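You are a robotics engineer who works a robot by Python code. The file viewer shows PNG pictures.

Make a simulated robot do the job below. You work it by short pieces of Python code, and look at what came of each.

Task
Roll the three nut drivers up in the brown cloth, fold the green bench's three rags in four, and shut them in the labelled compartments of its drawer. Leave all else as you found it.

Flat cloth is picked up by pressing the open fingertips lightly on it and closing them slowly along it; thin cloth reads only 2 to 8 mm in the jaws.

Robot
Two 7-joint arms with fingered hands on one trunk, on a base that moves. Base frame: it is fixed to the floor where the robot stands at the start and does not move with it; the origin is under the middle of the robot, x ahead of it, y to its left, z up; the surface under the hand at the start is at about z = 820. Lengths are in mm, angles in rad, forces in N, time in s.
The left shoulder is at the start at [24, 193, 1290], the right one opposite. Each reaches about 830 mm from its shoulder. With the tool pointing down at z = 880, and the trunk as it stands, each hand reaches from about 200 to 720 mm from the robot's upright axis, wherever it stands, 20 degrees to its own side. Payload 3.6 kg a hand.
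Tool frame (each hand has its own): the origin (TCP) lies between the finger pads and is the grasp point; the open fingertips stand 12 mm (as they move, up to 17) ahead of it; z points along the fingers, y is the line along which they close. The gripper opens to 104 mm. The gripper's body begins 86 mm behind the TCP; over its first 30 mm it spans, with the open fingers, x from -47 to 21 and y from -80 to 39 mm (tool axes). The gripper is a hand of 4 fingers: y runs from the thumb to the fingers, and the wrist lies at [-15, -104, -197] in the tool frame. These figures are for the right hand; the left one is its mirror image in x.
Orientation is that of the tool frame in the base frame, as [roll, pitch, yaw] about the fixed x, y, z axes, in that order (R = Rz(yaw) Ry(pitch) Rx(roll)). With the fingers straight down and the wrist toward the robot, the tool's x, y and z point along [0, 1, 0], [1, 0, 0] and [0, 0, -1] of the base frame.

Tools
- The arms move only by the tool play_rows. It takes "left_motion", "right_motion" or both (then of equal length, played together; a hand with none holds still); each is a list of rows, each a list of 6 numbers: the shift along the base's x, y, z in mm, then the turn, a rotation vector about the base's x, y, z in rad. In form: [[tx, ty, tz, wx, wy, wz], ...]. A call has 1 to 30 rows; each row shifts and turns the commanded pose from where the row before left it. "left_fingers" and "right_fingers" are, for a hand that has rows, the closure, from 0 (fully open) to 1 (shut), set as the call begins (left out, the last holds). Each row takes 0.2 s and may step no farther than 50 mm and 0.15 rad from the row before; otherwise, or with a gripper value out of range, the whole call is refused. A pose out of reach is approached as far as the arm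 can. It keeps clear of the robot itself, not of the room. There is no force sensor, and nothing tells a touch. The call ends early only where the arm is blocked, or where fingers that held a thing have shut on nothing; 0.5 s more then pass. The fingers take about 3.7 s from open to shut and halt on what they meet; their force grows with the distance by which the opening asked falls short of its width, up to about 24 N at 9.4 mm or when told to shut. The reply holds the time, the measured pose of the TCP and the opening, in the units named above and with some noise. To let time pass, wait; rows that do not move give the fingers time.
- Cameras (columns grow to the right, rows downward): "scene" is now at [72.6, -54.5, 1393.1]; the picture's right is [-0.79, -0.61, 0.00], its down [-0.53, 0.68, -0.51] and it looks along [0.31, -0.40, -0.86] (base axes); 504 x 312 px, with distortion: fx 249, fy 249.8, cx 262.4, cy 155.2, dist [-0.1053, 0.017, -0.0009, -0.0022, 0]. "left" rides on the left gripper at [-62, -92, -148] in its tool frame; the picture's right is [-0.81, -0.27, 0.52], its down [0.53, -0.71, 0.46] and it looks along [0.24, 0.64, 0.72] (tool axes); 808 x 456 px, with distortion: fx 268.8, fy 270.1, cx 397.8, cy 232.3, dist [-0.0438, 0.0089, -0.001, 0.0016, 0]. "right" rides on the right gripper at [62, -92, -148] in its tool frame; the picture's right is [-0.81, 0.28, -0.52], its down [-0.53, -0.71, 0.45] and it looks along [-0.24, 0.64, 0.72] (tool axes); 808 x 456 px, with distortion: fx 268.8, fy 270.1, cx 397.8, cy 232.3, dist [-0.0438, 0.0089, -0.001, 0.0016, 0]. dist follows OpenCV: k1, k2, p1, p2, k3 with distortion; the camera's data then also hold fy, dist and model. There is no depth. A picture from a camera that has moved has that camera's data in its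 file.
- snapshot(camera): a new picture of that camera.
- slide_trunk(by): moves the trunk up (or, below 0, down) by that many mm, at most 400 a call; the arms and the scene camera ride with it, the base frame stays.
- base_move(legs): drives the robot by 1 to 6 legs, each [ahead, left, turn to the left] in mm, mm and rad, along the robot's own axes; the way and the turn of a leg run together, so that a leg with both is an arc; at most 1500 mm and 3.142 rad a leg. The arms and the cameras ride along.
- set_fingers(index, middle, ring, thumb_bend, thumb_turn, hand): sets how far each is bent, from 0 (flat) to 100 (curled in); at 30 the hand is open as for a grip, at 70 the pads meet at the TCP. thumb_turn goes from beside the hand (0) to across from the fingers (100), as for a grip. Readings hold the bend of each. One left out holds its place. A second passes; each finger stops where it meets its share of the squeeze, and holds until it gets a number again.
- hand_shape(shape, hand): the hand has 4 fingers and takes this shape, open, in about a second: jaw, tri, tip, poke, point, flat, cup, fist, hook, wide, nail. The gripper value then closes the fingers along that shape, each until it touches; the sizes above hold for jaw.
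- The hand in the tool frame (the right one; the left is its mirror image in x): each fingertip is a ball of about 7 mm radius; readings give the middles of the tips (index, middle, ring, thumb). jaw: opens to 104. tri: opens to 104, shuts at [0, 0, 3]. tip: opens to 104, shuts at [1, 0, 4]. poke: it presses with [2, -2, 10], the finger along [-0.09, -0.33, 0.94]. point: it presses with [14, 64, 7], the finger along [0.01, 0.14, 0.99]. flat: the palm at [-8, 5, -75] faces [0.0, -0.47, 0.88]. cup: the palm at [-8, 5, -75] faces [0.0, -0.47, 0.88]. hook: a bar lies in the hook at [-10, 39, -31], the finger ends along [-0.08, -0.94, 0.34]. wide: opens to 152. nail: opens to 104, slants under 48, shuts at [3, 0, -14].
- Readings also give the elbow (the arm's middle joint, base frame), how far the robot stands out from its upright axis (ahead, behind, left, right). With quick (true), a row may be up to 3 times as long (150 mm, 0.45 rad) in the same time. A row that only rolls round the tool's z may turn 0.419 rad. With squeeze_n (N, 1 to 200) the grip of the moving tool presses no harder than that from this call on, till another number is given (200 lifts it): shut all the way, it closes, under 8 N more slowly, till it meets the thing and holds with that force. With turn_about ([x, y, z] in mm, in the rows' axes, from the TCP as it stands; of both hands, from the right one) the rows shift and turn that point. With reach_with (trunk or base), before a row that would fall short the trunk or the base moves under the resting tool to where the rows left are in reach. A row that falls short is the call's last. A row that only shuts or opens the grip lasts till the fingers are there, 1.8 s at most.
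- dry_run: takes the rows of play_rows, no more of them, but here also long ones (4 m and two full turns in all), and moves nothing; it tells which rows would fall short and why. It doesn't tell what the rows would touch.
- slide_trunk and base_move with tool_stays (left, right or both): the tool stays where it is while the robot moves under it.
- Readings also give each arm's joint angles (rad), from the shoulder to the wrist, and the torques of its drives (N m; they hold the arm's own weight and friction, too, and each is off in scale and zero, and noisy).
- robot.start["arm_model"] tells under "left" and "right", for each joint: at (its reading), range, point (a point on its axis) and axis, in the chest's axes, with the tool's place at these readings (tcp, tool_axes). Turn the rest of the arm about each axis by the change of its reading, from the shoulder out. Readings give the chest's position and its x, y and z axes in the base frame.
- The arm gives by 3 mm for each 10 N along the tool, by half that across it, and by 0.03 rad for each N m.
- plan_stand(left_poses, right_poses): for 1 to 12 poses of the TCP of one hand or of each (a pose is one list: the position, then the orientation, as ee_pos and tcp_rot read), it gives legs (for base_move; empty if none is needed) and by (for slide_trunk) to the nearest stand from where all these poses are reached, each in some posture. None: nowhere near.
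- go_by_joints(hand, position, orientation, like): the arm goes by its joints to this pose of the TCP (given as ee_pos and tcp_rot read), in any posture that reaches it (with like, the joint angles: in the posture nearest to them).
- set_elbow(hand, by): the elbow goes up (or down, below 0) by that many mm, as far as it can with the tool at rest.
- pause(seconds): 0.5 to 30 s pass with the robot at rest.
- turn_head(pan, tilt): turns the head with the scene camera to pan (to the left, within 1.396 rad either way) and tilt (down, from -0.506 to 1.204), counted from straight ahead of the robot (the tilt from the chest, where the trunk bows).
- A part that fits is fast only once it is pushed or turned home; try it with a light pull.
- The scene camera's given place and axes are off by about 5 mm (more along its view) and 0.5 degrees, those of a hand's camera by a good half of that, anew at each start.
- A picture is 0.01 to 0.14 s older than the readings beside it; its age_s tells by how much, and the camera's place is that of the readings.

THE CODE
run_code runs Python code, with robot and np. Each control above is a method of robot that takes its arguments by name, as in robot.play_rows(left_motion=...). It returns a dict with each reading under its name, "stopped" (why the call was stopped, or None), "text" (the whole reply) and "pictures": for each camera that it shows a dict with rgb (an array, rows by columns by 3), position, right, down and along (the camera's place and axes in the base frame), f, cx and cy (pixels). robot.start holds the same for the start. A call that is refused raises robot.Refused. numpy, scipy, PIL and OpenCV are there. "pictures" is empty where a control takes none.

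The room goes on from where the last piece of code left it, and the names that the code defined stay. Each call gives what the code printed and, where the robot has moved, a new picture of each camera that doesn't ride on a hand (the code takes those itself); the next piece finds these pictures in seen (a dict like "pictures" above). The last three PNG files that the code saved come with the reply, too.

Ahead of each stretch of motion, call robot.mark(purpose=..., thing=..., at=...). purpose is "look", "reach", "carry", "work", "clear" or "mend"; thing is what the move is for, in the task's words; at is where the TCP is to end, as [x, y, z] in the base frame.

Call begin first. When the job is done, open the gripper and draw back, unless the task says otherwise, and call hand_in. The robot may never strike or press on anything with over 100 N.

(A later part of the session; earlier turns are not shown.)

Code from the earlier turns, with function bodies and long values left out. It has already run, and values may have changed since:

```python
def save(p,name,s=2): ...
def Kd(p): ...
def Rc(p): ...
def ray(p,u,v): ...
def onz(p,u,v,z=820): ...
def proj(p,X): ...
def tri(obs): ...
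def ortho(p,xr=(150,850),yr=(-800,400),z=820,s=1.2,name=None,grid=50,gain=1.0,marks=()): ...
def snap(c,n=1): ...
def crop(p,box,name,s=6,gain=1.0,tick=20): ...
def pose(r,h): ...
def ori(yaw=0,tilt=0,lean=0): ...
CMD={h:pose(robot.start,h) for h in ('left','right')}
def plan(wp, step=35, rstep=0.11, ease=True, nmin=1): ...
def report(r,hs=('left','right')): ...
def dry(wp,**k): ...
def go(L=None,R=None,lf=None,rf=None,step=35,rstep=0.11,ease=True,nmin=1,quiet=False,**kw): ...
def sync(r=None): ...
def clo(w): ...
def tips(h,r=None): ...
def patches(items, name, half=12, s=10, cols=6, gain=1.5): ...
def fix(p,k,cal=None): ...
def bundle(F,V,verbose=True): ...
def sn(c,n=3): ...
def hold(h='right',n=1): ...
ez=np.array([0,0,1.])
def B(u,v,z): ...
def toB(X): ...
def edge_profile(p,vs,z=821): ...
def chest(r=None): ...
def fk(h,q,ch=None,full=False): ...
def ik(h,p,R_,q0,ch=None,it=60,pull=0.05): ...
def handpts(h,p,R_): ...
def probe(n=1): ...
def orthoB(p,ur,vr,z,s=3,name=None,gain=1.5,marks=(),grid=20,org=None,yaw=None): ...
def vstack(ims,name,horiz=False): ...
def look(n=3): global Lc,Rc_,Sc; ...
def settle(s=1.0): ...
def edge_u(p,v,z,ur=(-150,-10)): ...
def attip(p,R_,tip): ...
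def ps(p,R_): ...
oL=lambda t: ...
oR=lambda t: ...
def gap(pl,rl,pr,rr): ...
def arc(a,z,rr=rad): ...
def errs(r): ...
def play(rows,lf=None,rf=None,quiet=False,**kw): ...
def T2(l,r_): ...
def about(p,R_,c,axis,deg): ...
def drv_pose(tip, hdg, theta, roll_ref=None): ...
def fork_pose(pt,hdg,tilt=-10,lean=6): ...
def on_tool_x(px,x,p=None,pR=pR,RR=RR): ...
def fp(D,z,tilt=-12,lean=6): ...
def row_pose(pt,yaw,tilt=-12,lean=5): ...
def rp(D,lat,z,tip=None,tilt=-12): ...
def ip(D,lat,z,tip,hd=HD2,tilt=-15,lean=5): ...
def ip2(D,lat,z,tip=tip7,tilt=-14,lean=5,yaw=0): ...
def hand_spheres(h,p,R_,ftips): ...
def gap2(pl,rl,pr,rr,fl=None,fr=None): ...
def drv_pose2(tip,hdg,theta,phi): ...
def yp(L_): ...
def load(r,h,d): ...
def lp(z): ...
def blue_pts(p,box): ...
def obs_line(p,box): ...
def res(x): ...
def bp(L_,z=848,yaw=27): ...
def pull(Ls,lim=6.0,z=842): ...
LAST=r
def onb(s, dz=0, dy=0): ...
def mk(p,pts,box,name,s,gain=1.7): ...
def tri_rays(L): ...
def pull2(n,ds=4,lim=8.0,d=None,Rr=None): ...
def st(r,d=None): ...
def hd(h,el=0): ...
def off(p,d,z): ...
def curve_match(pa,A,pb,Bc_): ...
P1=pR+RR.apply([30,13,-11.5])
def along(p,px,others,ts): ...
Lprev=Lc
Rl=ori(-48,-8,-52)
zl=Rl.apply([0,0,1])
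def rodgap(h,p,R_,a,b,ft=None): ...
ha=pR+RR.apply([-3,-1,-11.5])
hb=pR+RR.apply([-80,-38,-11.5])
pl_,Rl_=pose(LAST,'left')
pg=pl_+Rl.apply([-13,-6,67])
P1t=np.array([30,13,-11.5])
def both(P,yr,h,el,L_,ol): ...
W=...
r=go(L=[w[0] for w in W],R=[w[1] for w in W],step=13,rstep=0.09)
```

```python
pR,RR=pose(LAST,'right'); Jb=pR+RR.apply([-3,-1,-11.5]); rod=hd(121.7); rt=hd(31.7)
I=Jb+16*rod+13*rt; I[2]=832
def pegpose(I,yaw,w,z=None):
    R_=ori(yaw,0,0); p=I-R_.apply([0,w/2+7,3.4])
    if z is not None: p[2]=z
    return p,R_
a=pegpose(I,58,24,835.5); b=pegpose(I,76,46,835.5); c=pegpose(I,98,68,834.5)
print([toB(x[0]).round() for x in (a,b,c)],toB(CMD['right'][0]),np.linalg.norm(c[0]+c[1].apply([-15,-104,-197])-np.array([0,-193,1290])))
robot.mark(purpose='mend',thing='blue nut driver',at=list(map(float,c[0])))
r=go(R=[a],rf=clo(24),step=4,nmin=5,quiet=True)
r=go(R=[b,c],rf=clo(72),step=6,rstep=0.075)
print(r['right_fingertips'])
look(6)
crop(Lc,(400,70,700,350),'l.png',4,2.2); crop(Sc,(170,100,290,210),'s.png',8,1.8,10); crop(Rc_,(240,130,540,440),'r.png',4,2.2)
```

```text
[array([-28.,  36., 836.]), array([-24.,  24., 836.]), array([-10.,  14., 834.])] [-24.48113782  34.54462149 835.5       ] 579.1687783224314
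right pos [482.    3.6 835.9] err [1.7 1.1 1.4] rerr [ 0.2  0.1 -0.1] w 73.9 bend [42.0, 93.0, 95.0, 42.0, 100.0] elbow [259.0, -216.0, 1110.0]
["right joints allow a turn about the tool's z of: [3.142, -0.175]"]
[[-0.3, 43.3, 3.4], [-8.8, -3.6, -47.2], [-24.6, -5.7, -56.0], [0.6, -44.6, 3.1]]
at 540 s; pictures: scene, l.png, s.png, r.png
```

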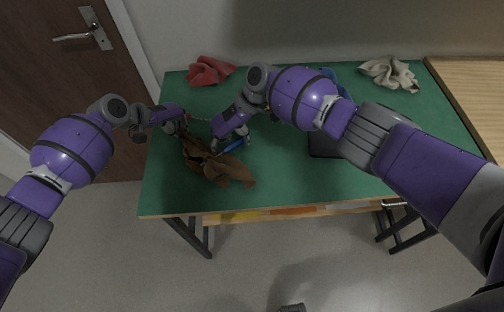

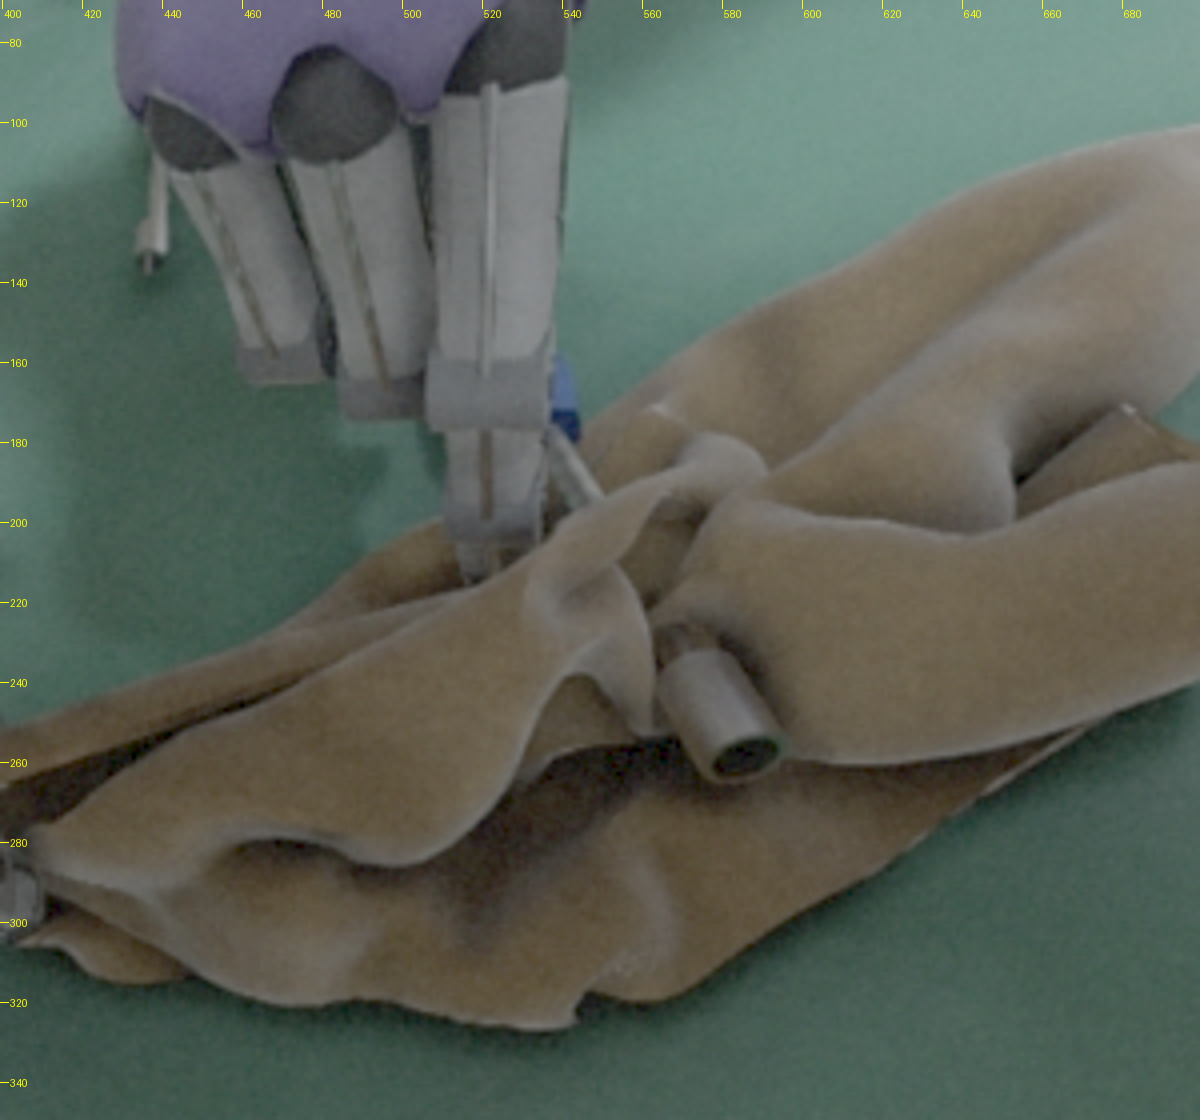

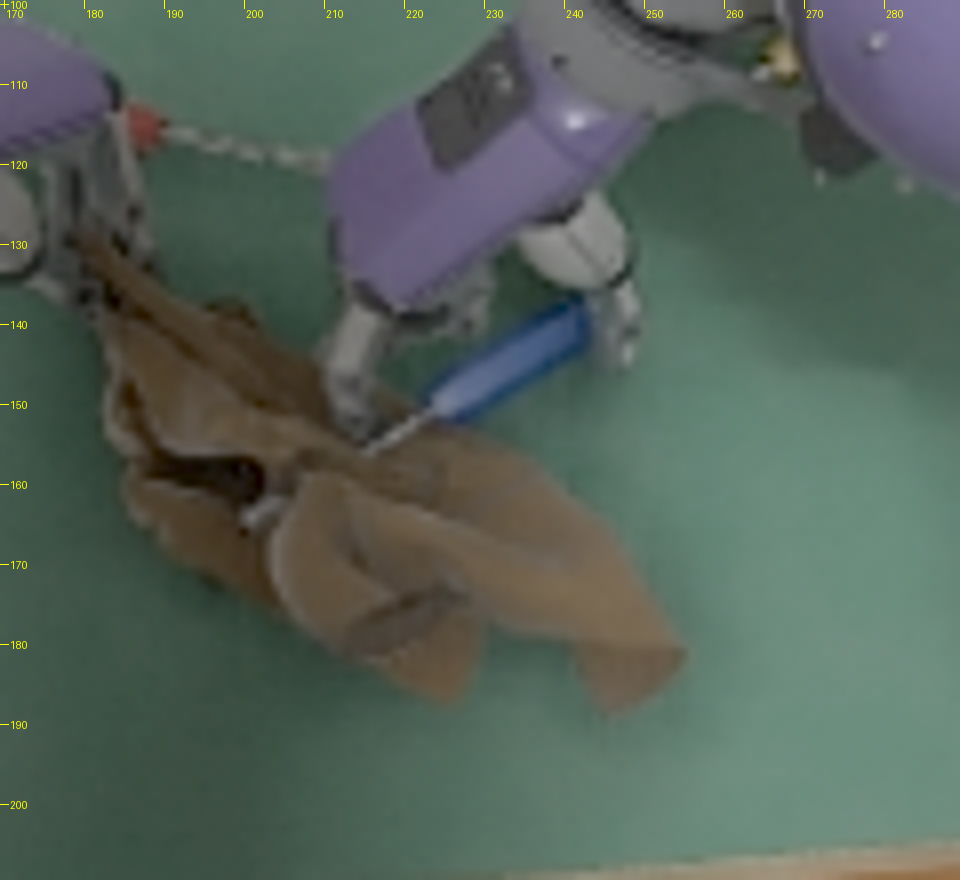

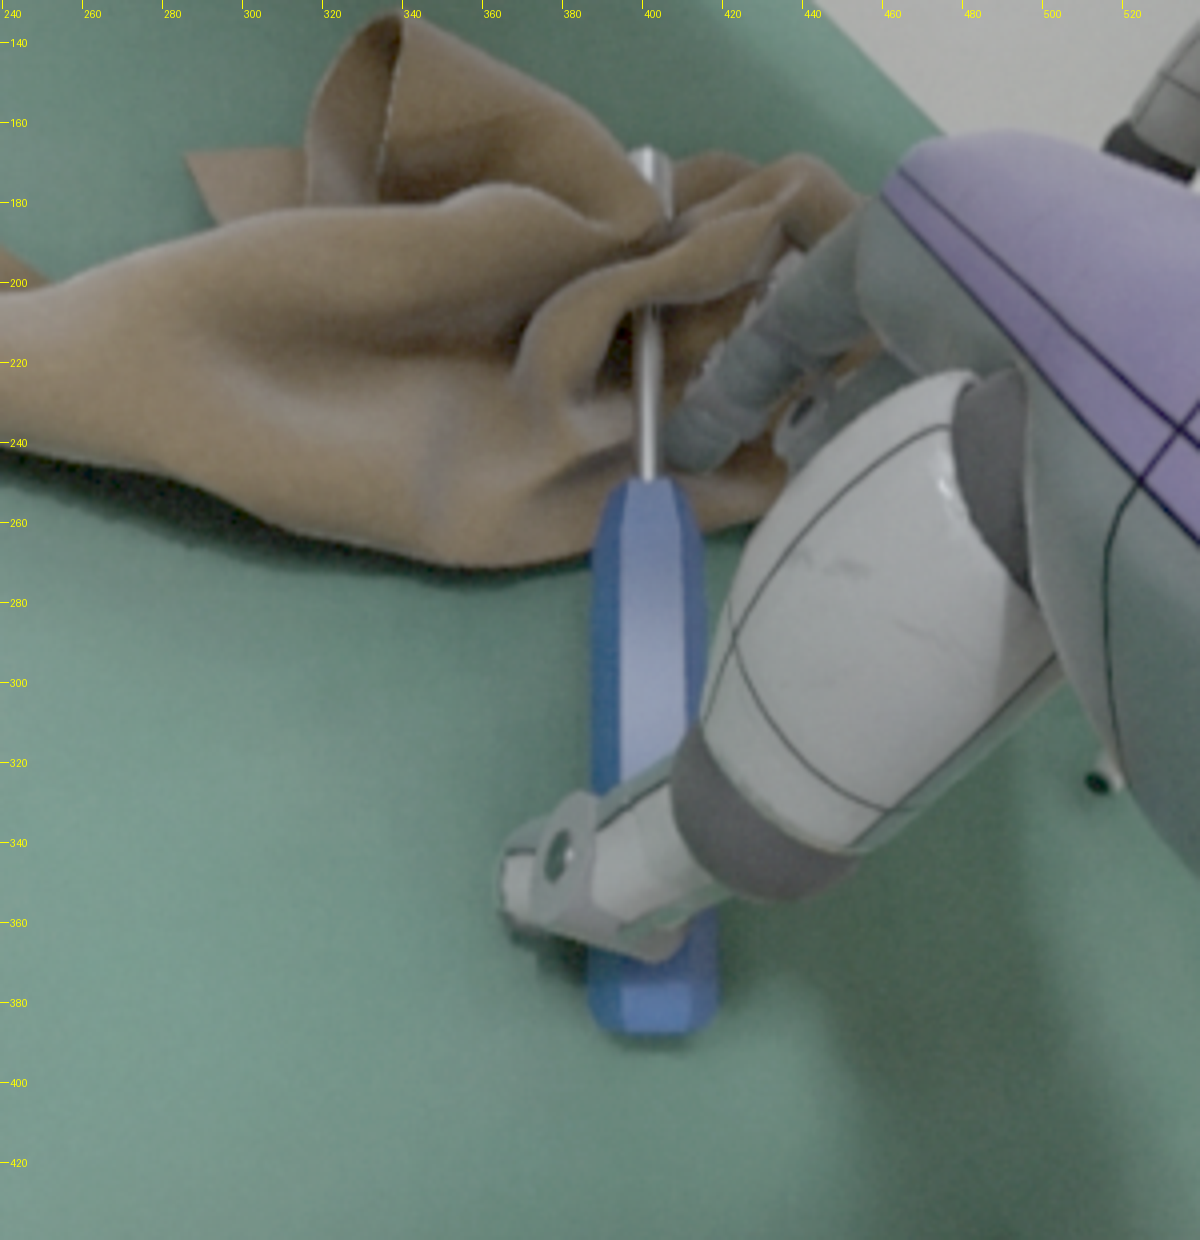

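```python
pl=CMD['left'][0].copy(); Rl=ori(-47,-3,-4)
robot.mark(purpose='mend',thing='brown cloth',at=list(map(float,pl)))
for z in (834,827,821):
    pl[2]=z; r=go(L=[(pl.copy(),Rl)],step=4,quiet=True); e=load(r,'left',ez); print(z,round(e,1),r['stopped'])
    if r['stopped'] or e>11: break
dP=hd(219)
p=CMD['right'][0].copy(); p[2]=833; CMDr=(p,CMD['right'][1])
robot.mark(purpose='mend',thing='blue nut driver',at=list(map(float,p+30*dP)))
r=go(R=[(p+5*dP,CMD['right'][1])],step=5,quiet=True); st(r,dP)
pull2(6,4,4.5,dP); print(LAST['right_fingertips'])
look(4)
crop(Lc,(340,70,720,350),'l.png',3,2.2); crop(Rc_,(240,110,560,440),'r.png',4,2.2)
```

```text
834 5.3 None
827 9.7 None
821 14.4 None
D 145.6 right 1.6 left -0.6 lz 14.5 [67.0, 71.0, 72.0, 70.0] [42.0, 93.0, 95.0, 42.0] 70.3 None
0 D 148.7 right 1.9 left -0.6 lz 14.5 [67.0, 71.0, 72.0, 70.0] [41.0, 93.0, 95.0, 42.0] 74.5 None
1 D 152.6 right 2.0 left -0.6 lz 14.5 [67.0, 71.0, 72.0, 70.0] [42.0, 93.0, 95.0, 42.0] 69.7 None
2 D 155.8 right 2.1 left -0.6 lz 14.5 [67.0, 71.0, 72.0, 70.0] [42.0, 93.0, 95.0, 42.0] 73.4 None
3 D 159.2 right 2.4 left -0.6 lz 14.5 [67.0, 71.0, 72.0, 70.0] [42.0, 93.0, 95.0, 42.0] 72.0 None
4 D 162.3 right 3.2 left -0.5 lz 14.5 [67.0, 71.0, 72.0, 70.0] [42.0, 93.0, 95.0, 42.0] 72.2 None
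5 D 166.2 right 3.0 left -0.5 lz 14.5 [67.0, 71.0, 72.0, 70.0] [41.0, 93.0, 95.0, 42.0] 75.0 None
[[-0.9, 44.0, 3.7], [-8.8, -3.6, -47.2], [-24.6, -5.7, -56.0], [0.9, -44.2, 2.9]]
at 550 s; pictures: scene, l.png, r.png
```

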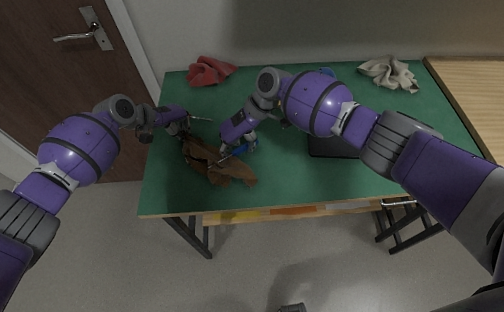

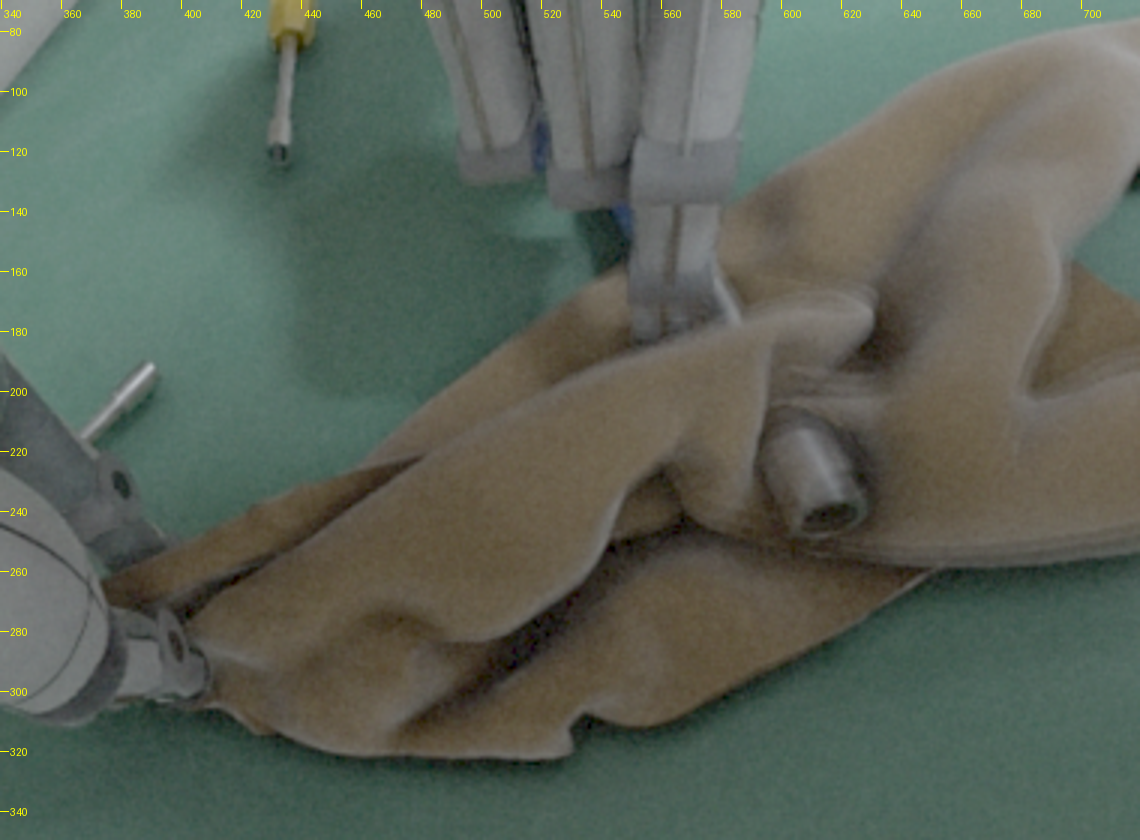

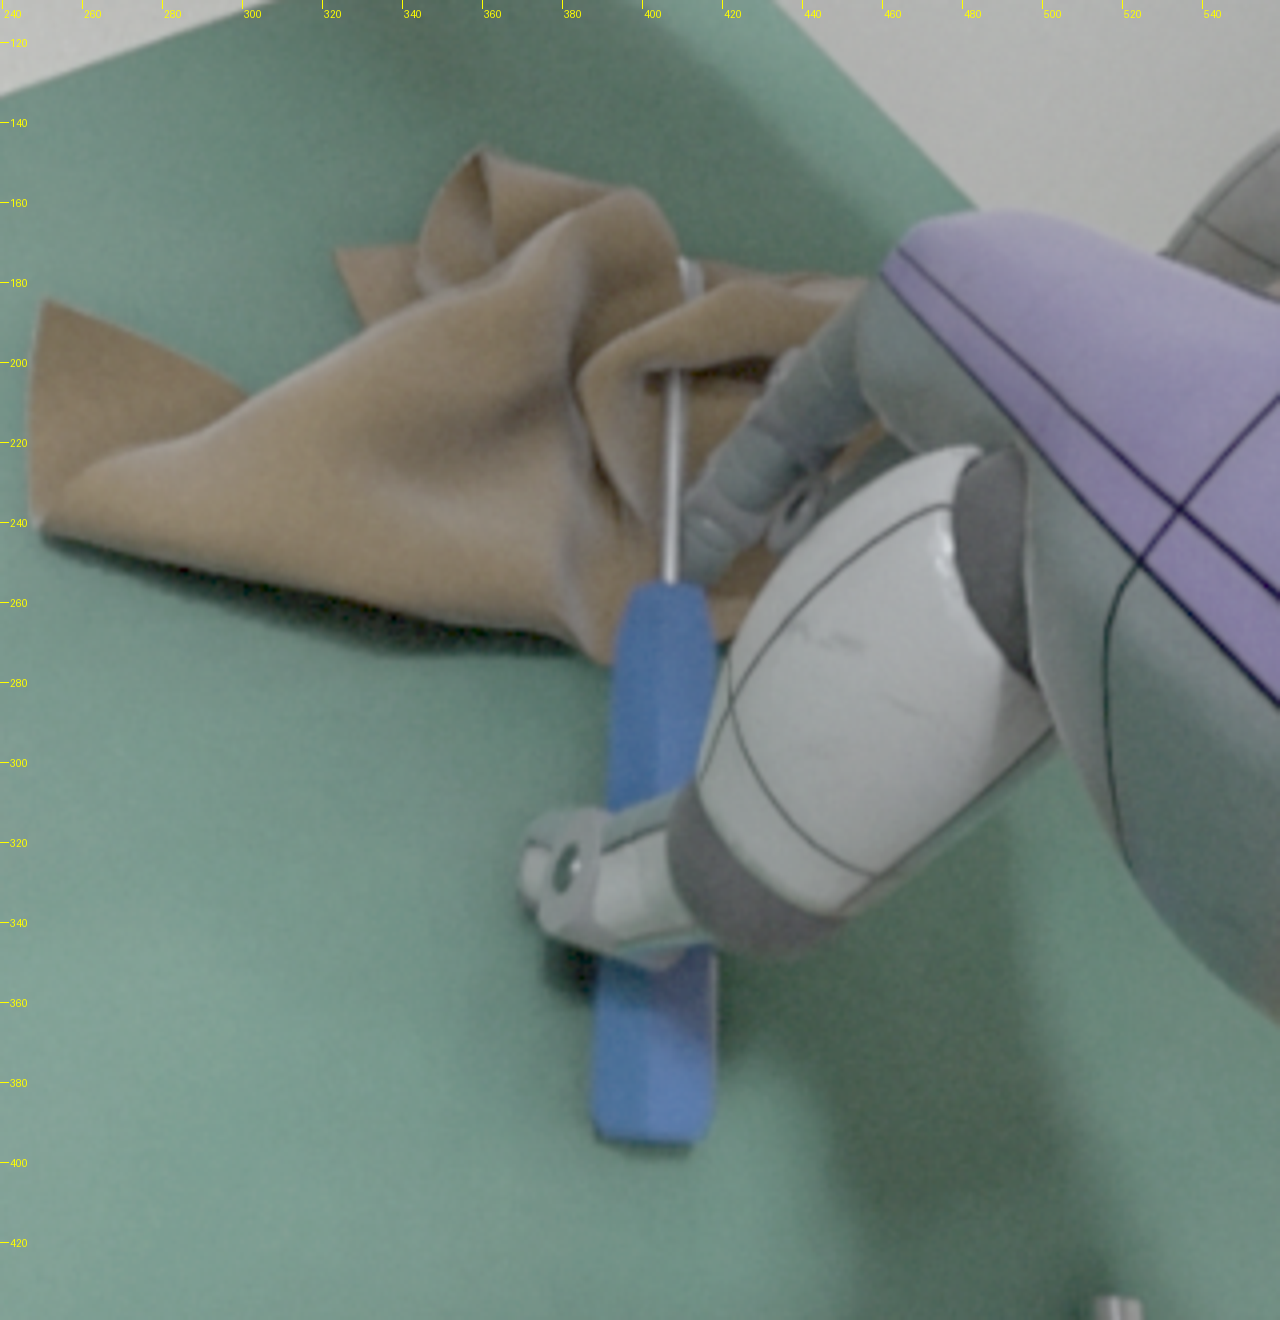

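```python
pull2(7,4,8.5,dP); print(LAST['right_fingertips'])
look(4)
crop(Lc,(340,50,760,350),'l.png',3,2.2); crop(Rc_,(240,110,560,440),'r.png',4,2.2)
```

```text
0 D 169.6 right 3.2 left -0.3 lz 14.5 [67.0, 71.0, 72.0, 70.0] [48.0, 94.0, 96.0, 52.0] 51.0 None
1 D 172.4 right 4.0 left -0.2 lz 14.5 [67.0, 71.0, 72.0, 70.0] [47.0, 94.0, 96.0, 52.0] 51.8 None
2 D 175.8 right 4.5 left -0.2 lz 14.4 [67.0, 71.0, 72.0, 70.0] [46.0, 94.0, 96.0, 52.0] 52.9 None
3 D 178.2 right 5.6 left -0.1 lz 14.4 [67.0, 71.0, 72.0, 70.0] [46.0, 94.0, 96.0, 52.0] 53.5 None
4 D 182.5 right 5.3 left -0.1 lz 14.4 [67.0, 71.0, 72.0, 70.0] [46.0, 94.0, 96.0, 52.0] 53.2 None
5 D 185.1 right 6.4 left 0.1 lz 14.3 [67.0, 71.0, 72.0, 70.0] [45.0, 94.0, 96.0, 53.0] 53.8 None
6 D 188.2 right 7.1 left 0.1 lz 14.3 [67.0, 71.0, 72.0, 70.0] [45.0, 94.0, 96.0, 53.0] 53.8 None
[[-3.2, 39.0, 2.6], [-9.2, -3.8, -49.4], [-25.0, -6.8, -57.1], [5.1, -29.5, 3.2]]
at 554 s; pictures: scene, l.png, r.png
```

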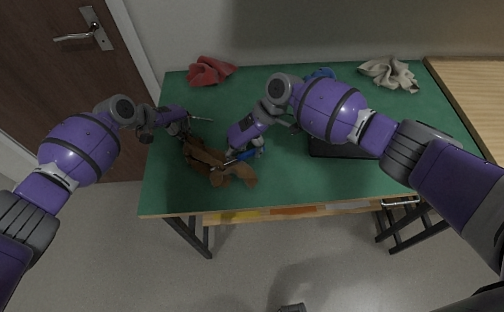

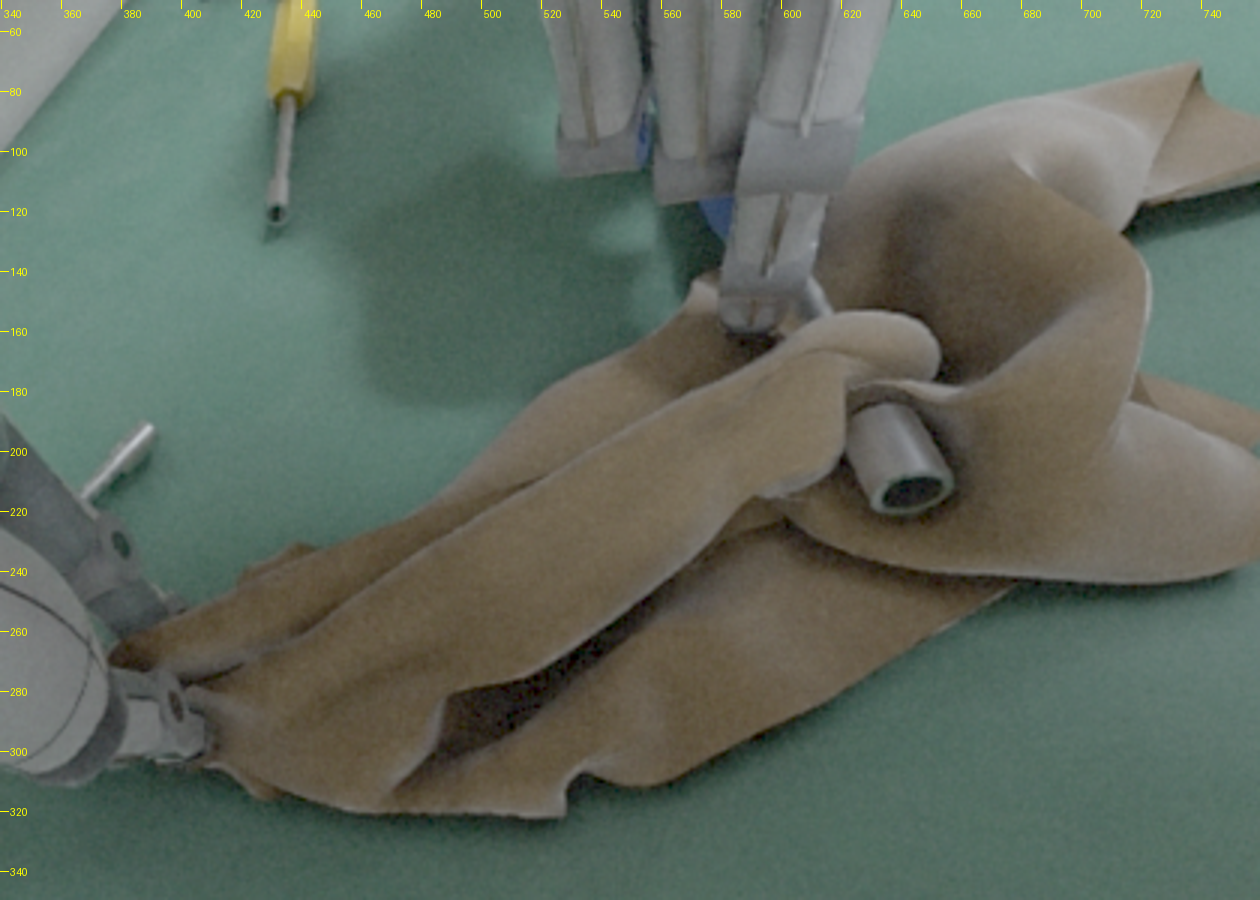

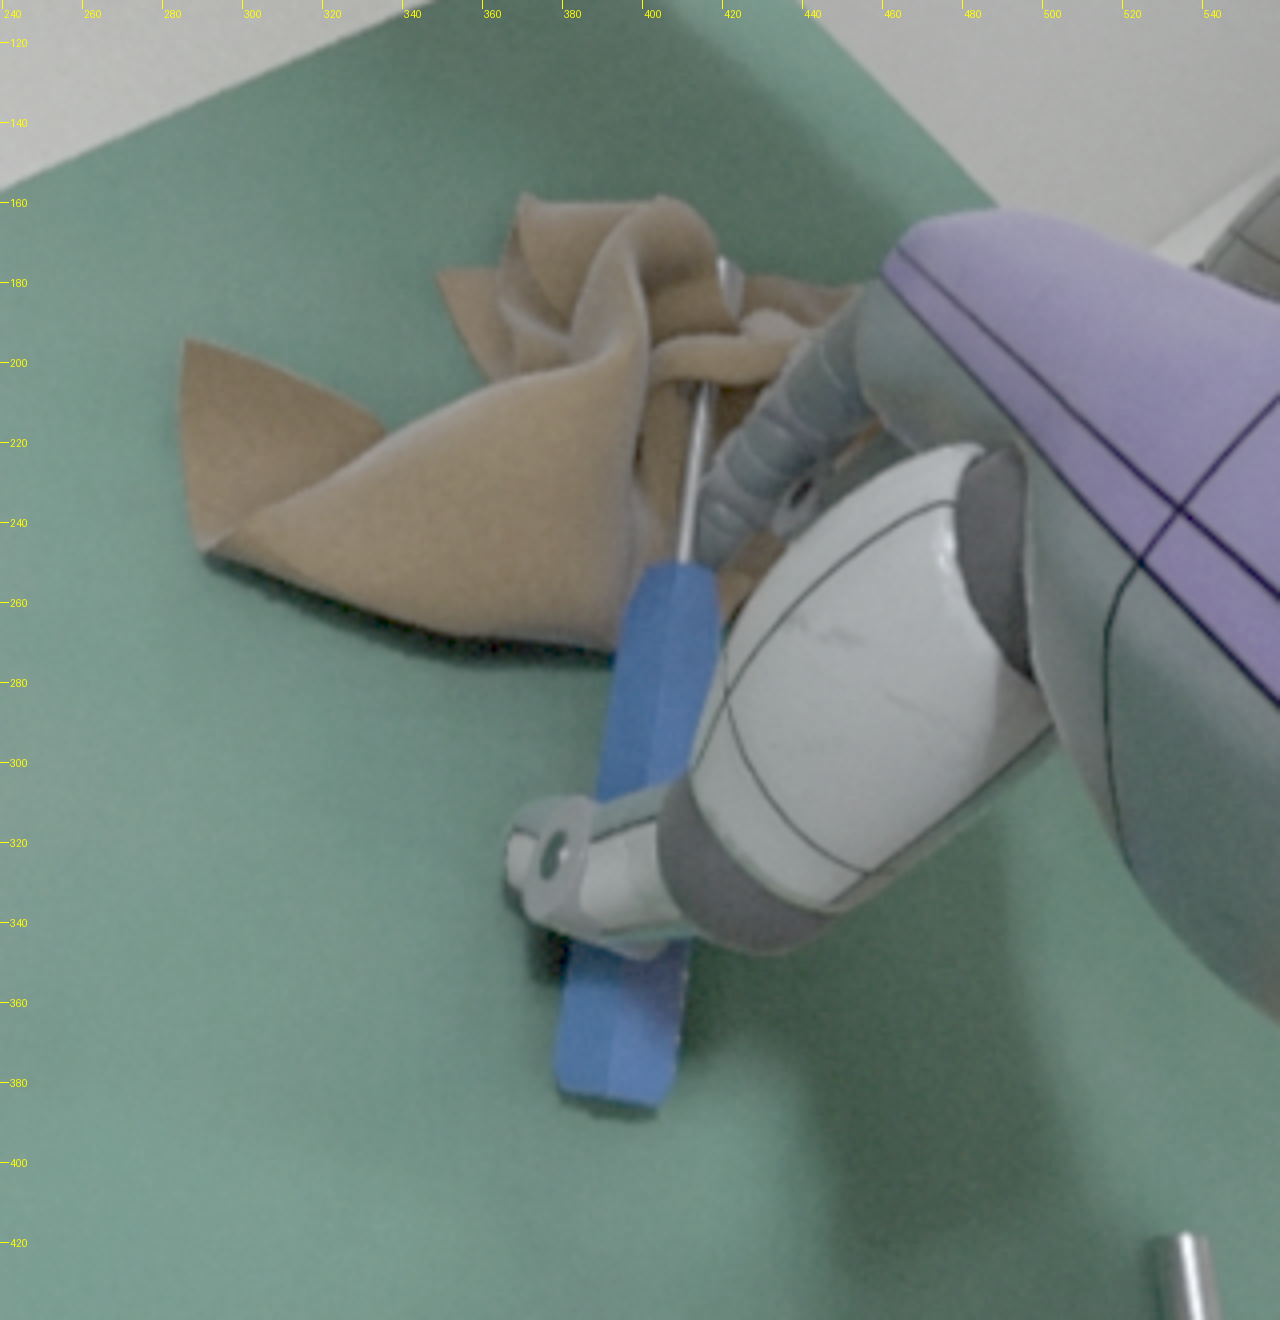

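```python
pull2(8,3.5,9.5,dP); print(LAST['right_fingertips'])
look(4)
crop(Lc,(340,50,760,350),'l.png',3,2.2); crop(Rc_,(240,110,560,440),'r.png',4,2.2)
```

```text
0 D 190.8 right 7.7 left 0.1 lz 14.3 [67.0, 71.0, 72.0, 70.0] [44.0, 94.0, 96.0, 53.0] 55.2 None
1 D 193.7 right 8.5 left 0.2 lz 14.2 [67.0, 71.0, 72.0, 70.0] [43.0, 94.0, 96.0, 53.0] 56.0 None
2 D 195.9 right 9.3 left 0.3 lz 14.2 [67.0, 72.0, 72.0, 70.0] [42.0, 94.0, 96.0, 52.0] 57.1 None
3 D 198.9 right 9.6 left 0.5 lz 14.1 [67.0, 72.0, 72.0, 70.0] [41.0, 94.0, 96.0, 53.0] 58.0 None
[[-2.1, 44.1, 3.6], [-9.2, -3.8, -49.4], [-25.0, -6.8, -57.1], [5.6, -30.2, 2.9]]
at 557 s; pictures: scene, l.png, r.png
```

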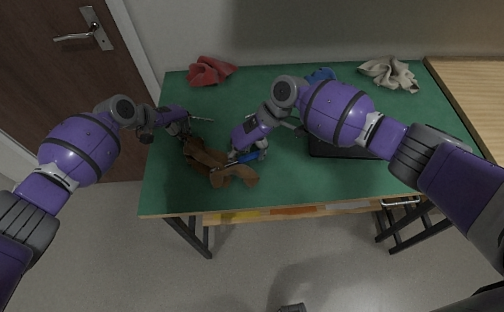

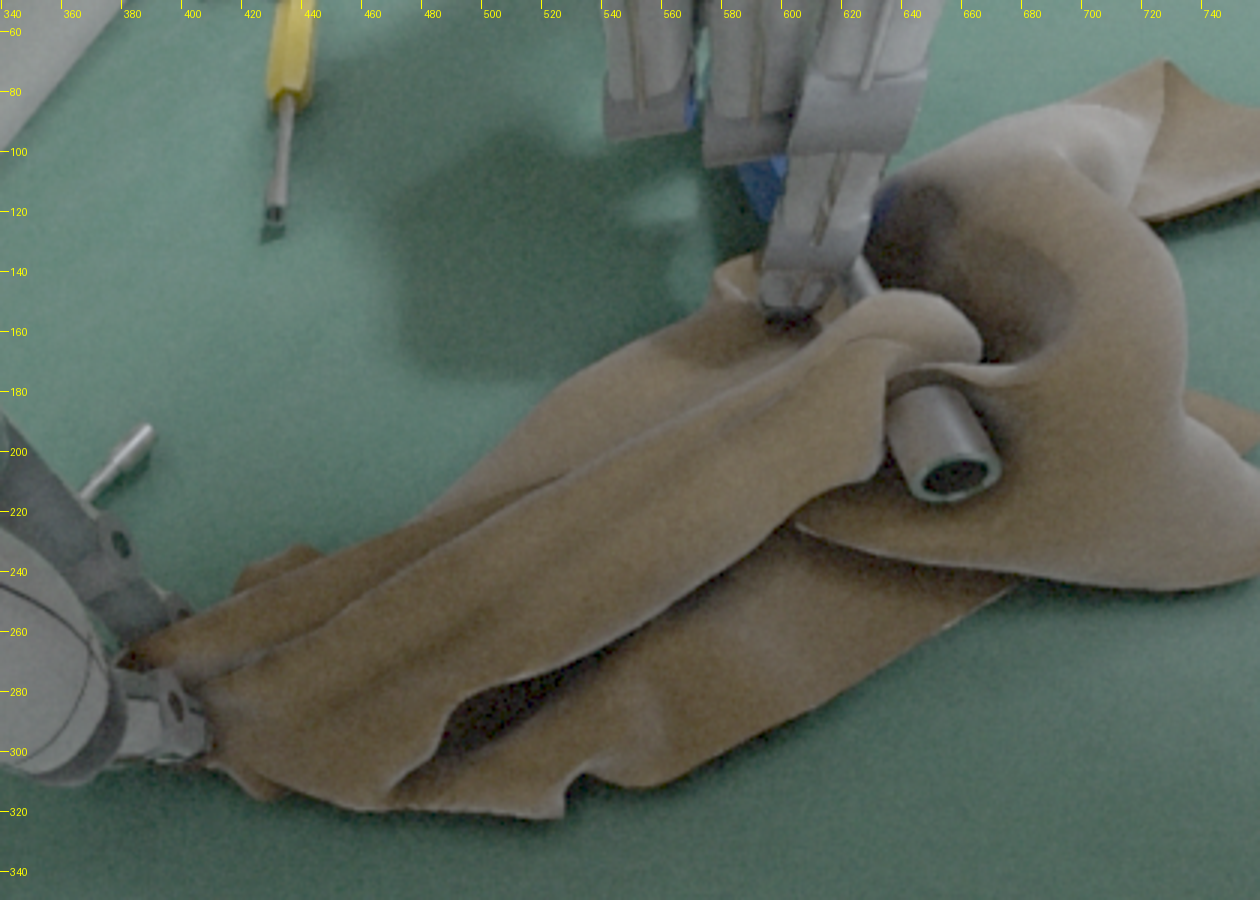

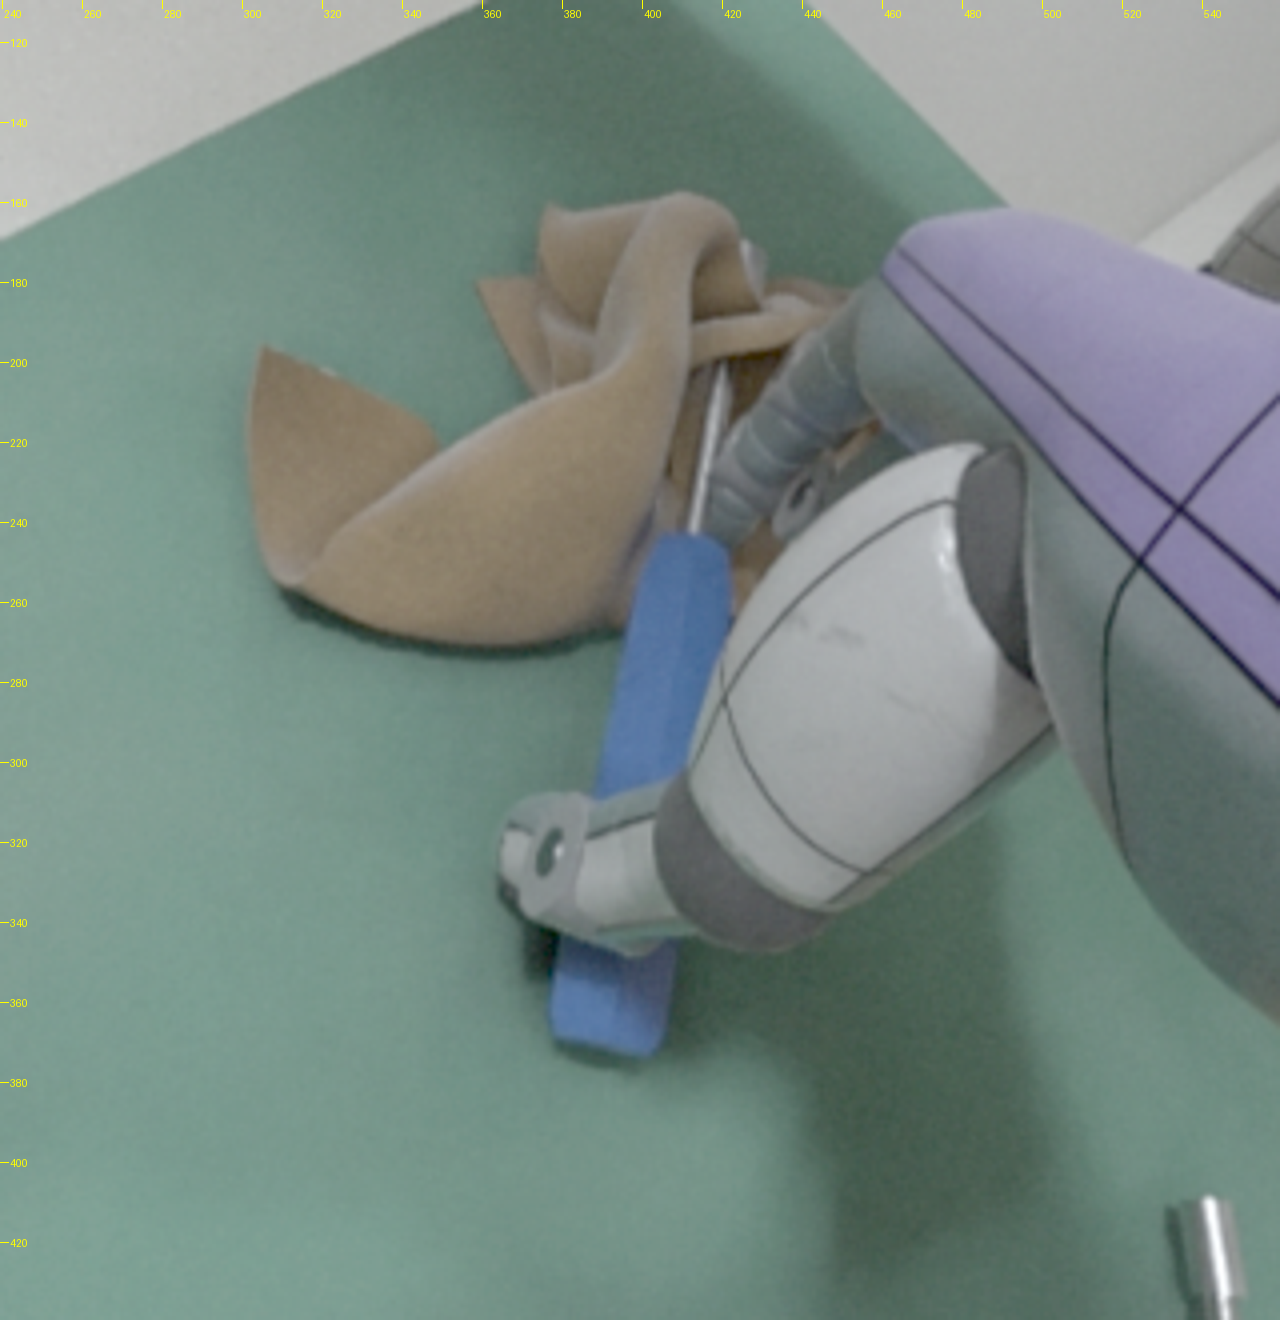

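```python
r=robot.pause(seconds=0.5); report(r); st(r,dP)
pR,RR=pose(r,'right')
for nm,l,r2 in [('tip',(657,208),(428,170)),('junc',(624,133),(413,243))]:
    X,e=T2(l,r2); print(nm,toB(X).round(1),e,RR.inv().apply(X-pR).round(1))
print(toB(pR),toB(pose(r,'left')[0]))
look(8); crop(Lc,(540,110,720,260),'l.png',7,2.2,10); crop(Rc_,(370,150,470,260),'r.png',10,2.2,10); crop(Sc,(170,115,280,200),'s.png',10,2.0,10)
```

```text
left pos [541.1 129.4 835.1] err [ 0.4 -1.3 14.1] rerr [-0.4 -0.4  0.2] w 0.0 bend [67.0, 72.0, 72.0, 70.0, 100.0] elbow [216.0, 315.0, 1096.0]
right pos [434.3 -38.4 836.5] err [9.2 3.8 3.5] rerr [ 0.3 -0.4 -2.1] w 57.7 bend [41.0, 94.0, 96.0, 53.0, 97.0] elbow [221.0, -295.0, 1090.0]
D 198.9 right 9.6 left 0.5 lz 14.1 [67.0, 72.0, 72.0, 70.0] [41.0, 94.0, 96.0, 53.0] 57.7 None
tip [-87.7  68.9 849.7] [0.3, 0.3] [ 13.7 107.3 -12.9]
junc [-61.6   3.  835.5] [3.3, 3.3] [ 3.3 37.1  1.1]
[-49.88727522 -32.40153964 836.5       ] [ 34.72560992 147.60884803 835.1       ]
at 561 s; pictures: scene, l.png, r.png, s.png
```

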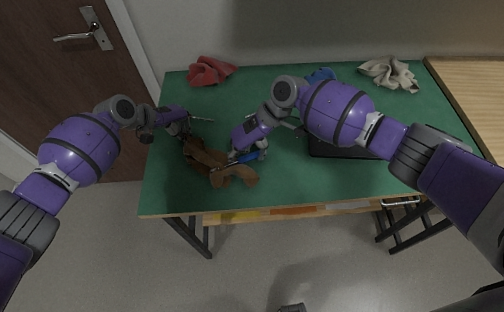

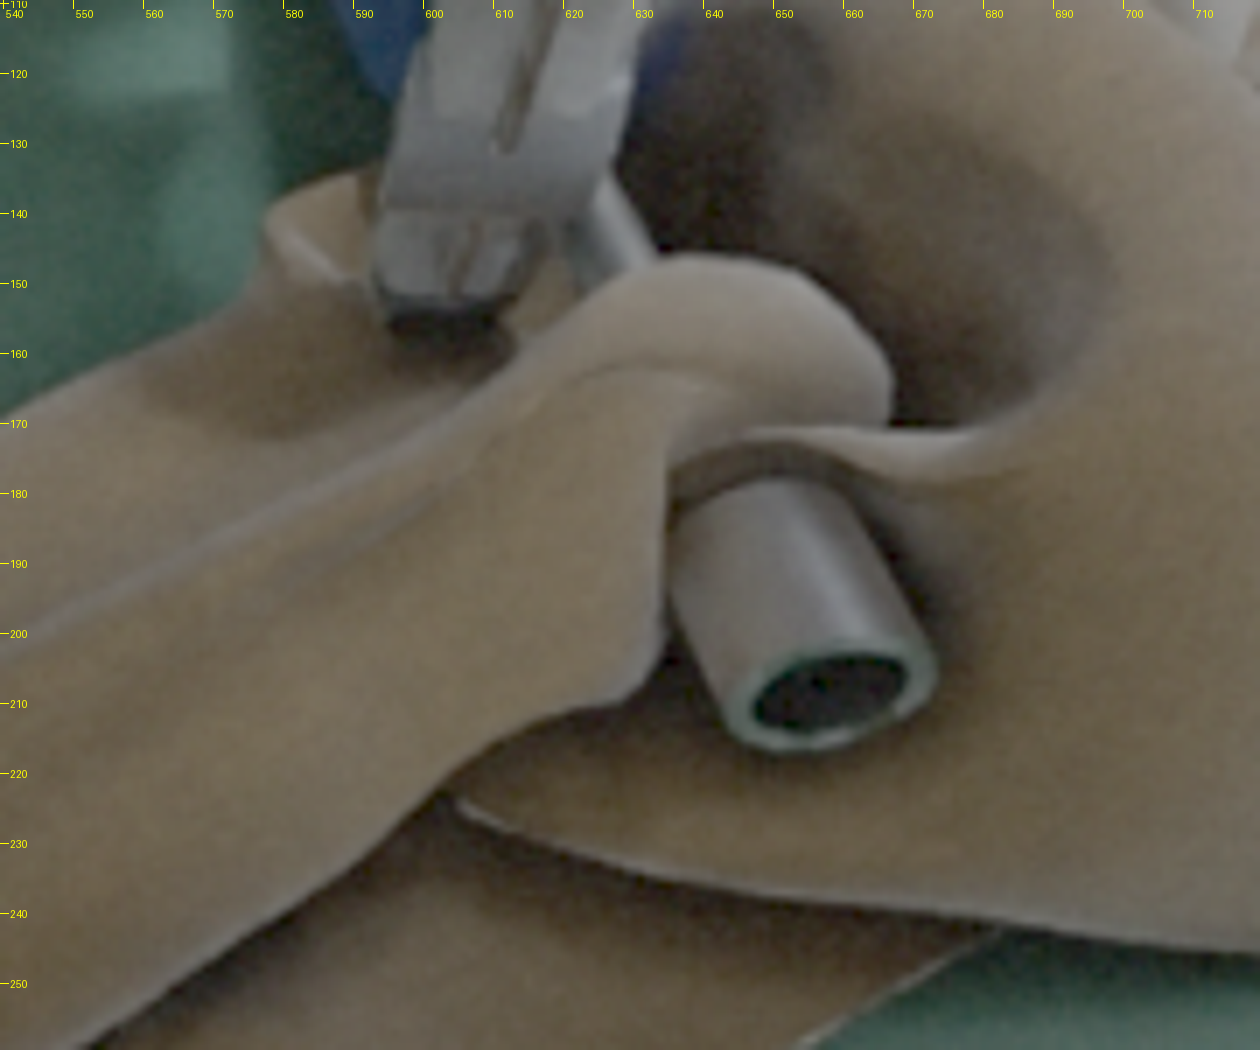

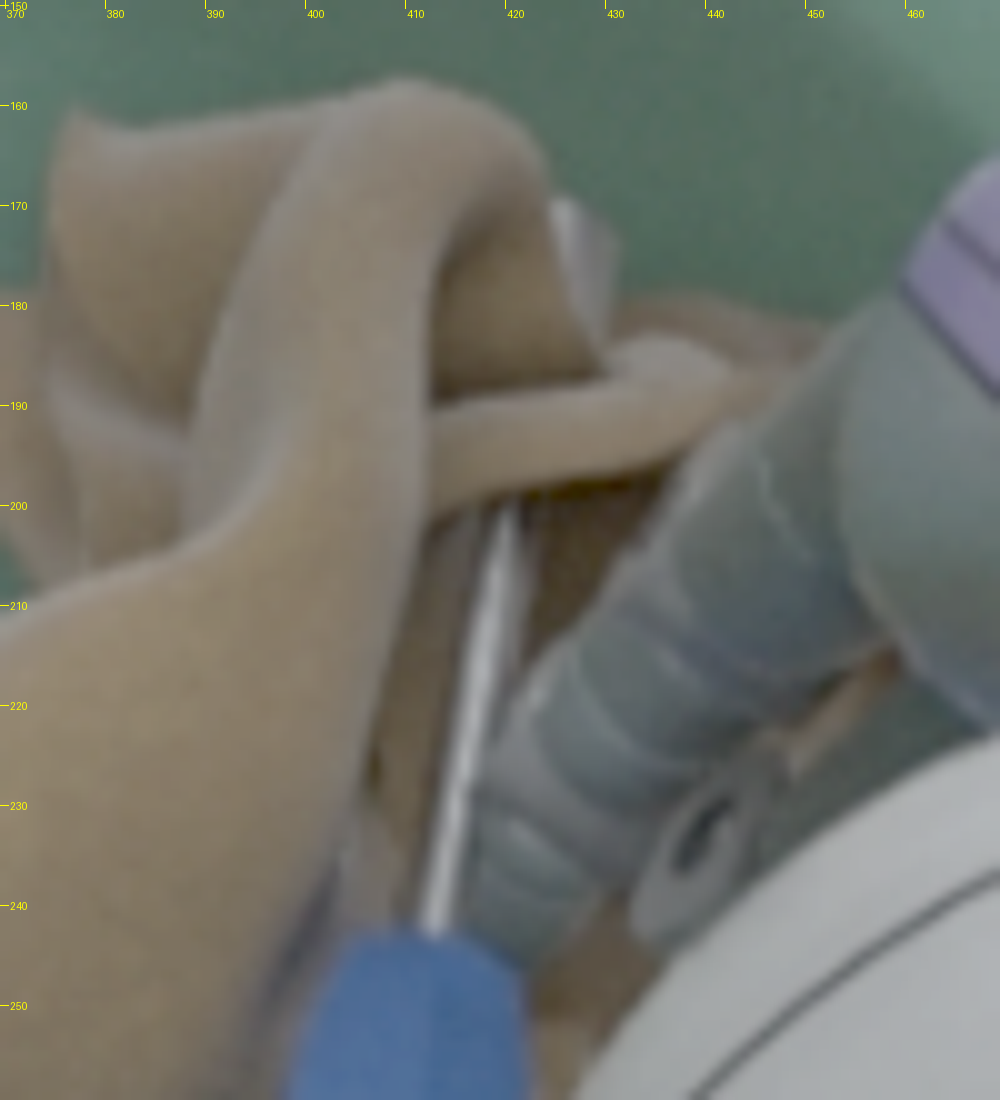

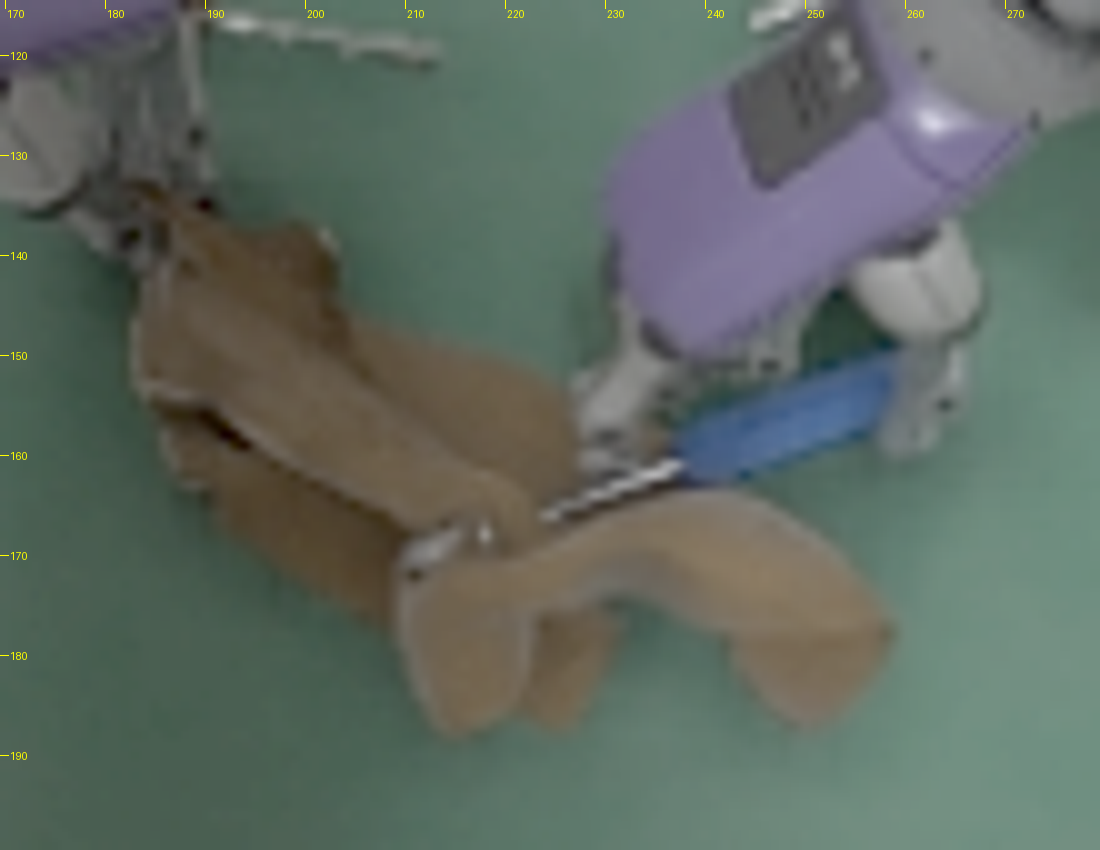

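```python
print([k for k in LAST if k.startswith('right')])
for i in range(3):
    r=robot.pause(seconds=0.5); print(r['right_torques'] if 'right_torques' in r else [ (k,r[k]) for k in r if 'torq' in k], r['right_joints'] if 'right_joints' in r else None)
print([j['range'] for j in robot.start['arm_model']['right']['joints']] if 'joints' in robot.start['arm_model']['right'] else robot.start['arm_model']['right'])
```

```text
['right_ee_pos', 'right_tcp_rot', 'right_gripper_width', 'right_shape', 'right_bend', 'right_fingertips', 'right_joint angles', 'right_joint torques', 'right_elbow', "right joints allow a turn about the tool's z of"]
[('left_joint torques', [5.82, 3.47, 0.62, -2.89, -1.98, 1.03, -0.72]), ('right_joint torques', [6.47, 6.0, 0.22, 2.86, 0.23, -4.28, -0.74])] None
[('left_joint torques', [5.77, 3.16, 0.67, -2.88, -1.98, 1.02, -0.74]), ('right_joint torques', [6.41, 5.99, 0.22, 2.75, 0.24, -4.27, -0.76])] None
[('left_joint torques', [5.67, 3.34, 0.57, -2.88, -1.99, 1.01, -0.73]), ('right_joint torques', [6.45, 6.11, 0.23, 2.75, 0.25, -4.26, -0.73])] None
{'at': [-0.41417, 1.40569, 0.07383, 1.79402, 0.94073, -0.4496, 0.49777], 'range': [[-1.15192, 2.96706], [-0.40143, 2.56563], [-2.56563, 2.56563], [0.03491, 2.51327], [-2.86234, 2.86234], [-2.00713, 2.00713], [-3.00197, 3.00197]], 'point': [[20.0, -124.6, 0.0], [20.0, -192.6, 0.0], [13.8, -284.9, -14.1], [26.8, -500.7, -56.7], [117.1, -509.8, -90.2], [299.9, -469.4, -147.5], [341.8, -469.6, -183.1]], 'axis': [[0.0, -1.0, 0.0], [-0.9155, 0.0, 0.4024], [-0.0661, -0.9864, -0.1505], [0.3282, -0.1639, 0.9303], [0.9335, 0.2066, -0.293], [0.3098, -0.876, 0.3697], [0.7624, -0.0034, -0.6471]], 'slides': [False, False, False, False, False, False, False], 'tcp': [445.1, -455.3, -317.1], 'tool_axes': [[-0.001, 1.0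, -0.0064], [0.9756, 0.0024, 0.2195], [0.2195, -0.0061, -0.9756]]}
at 567 s; pictures: scene
```

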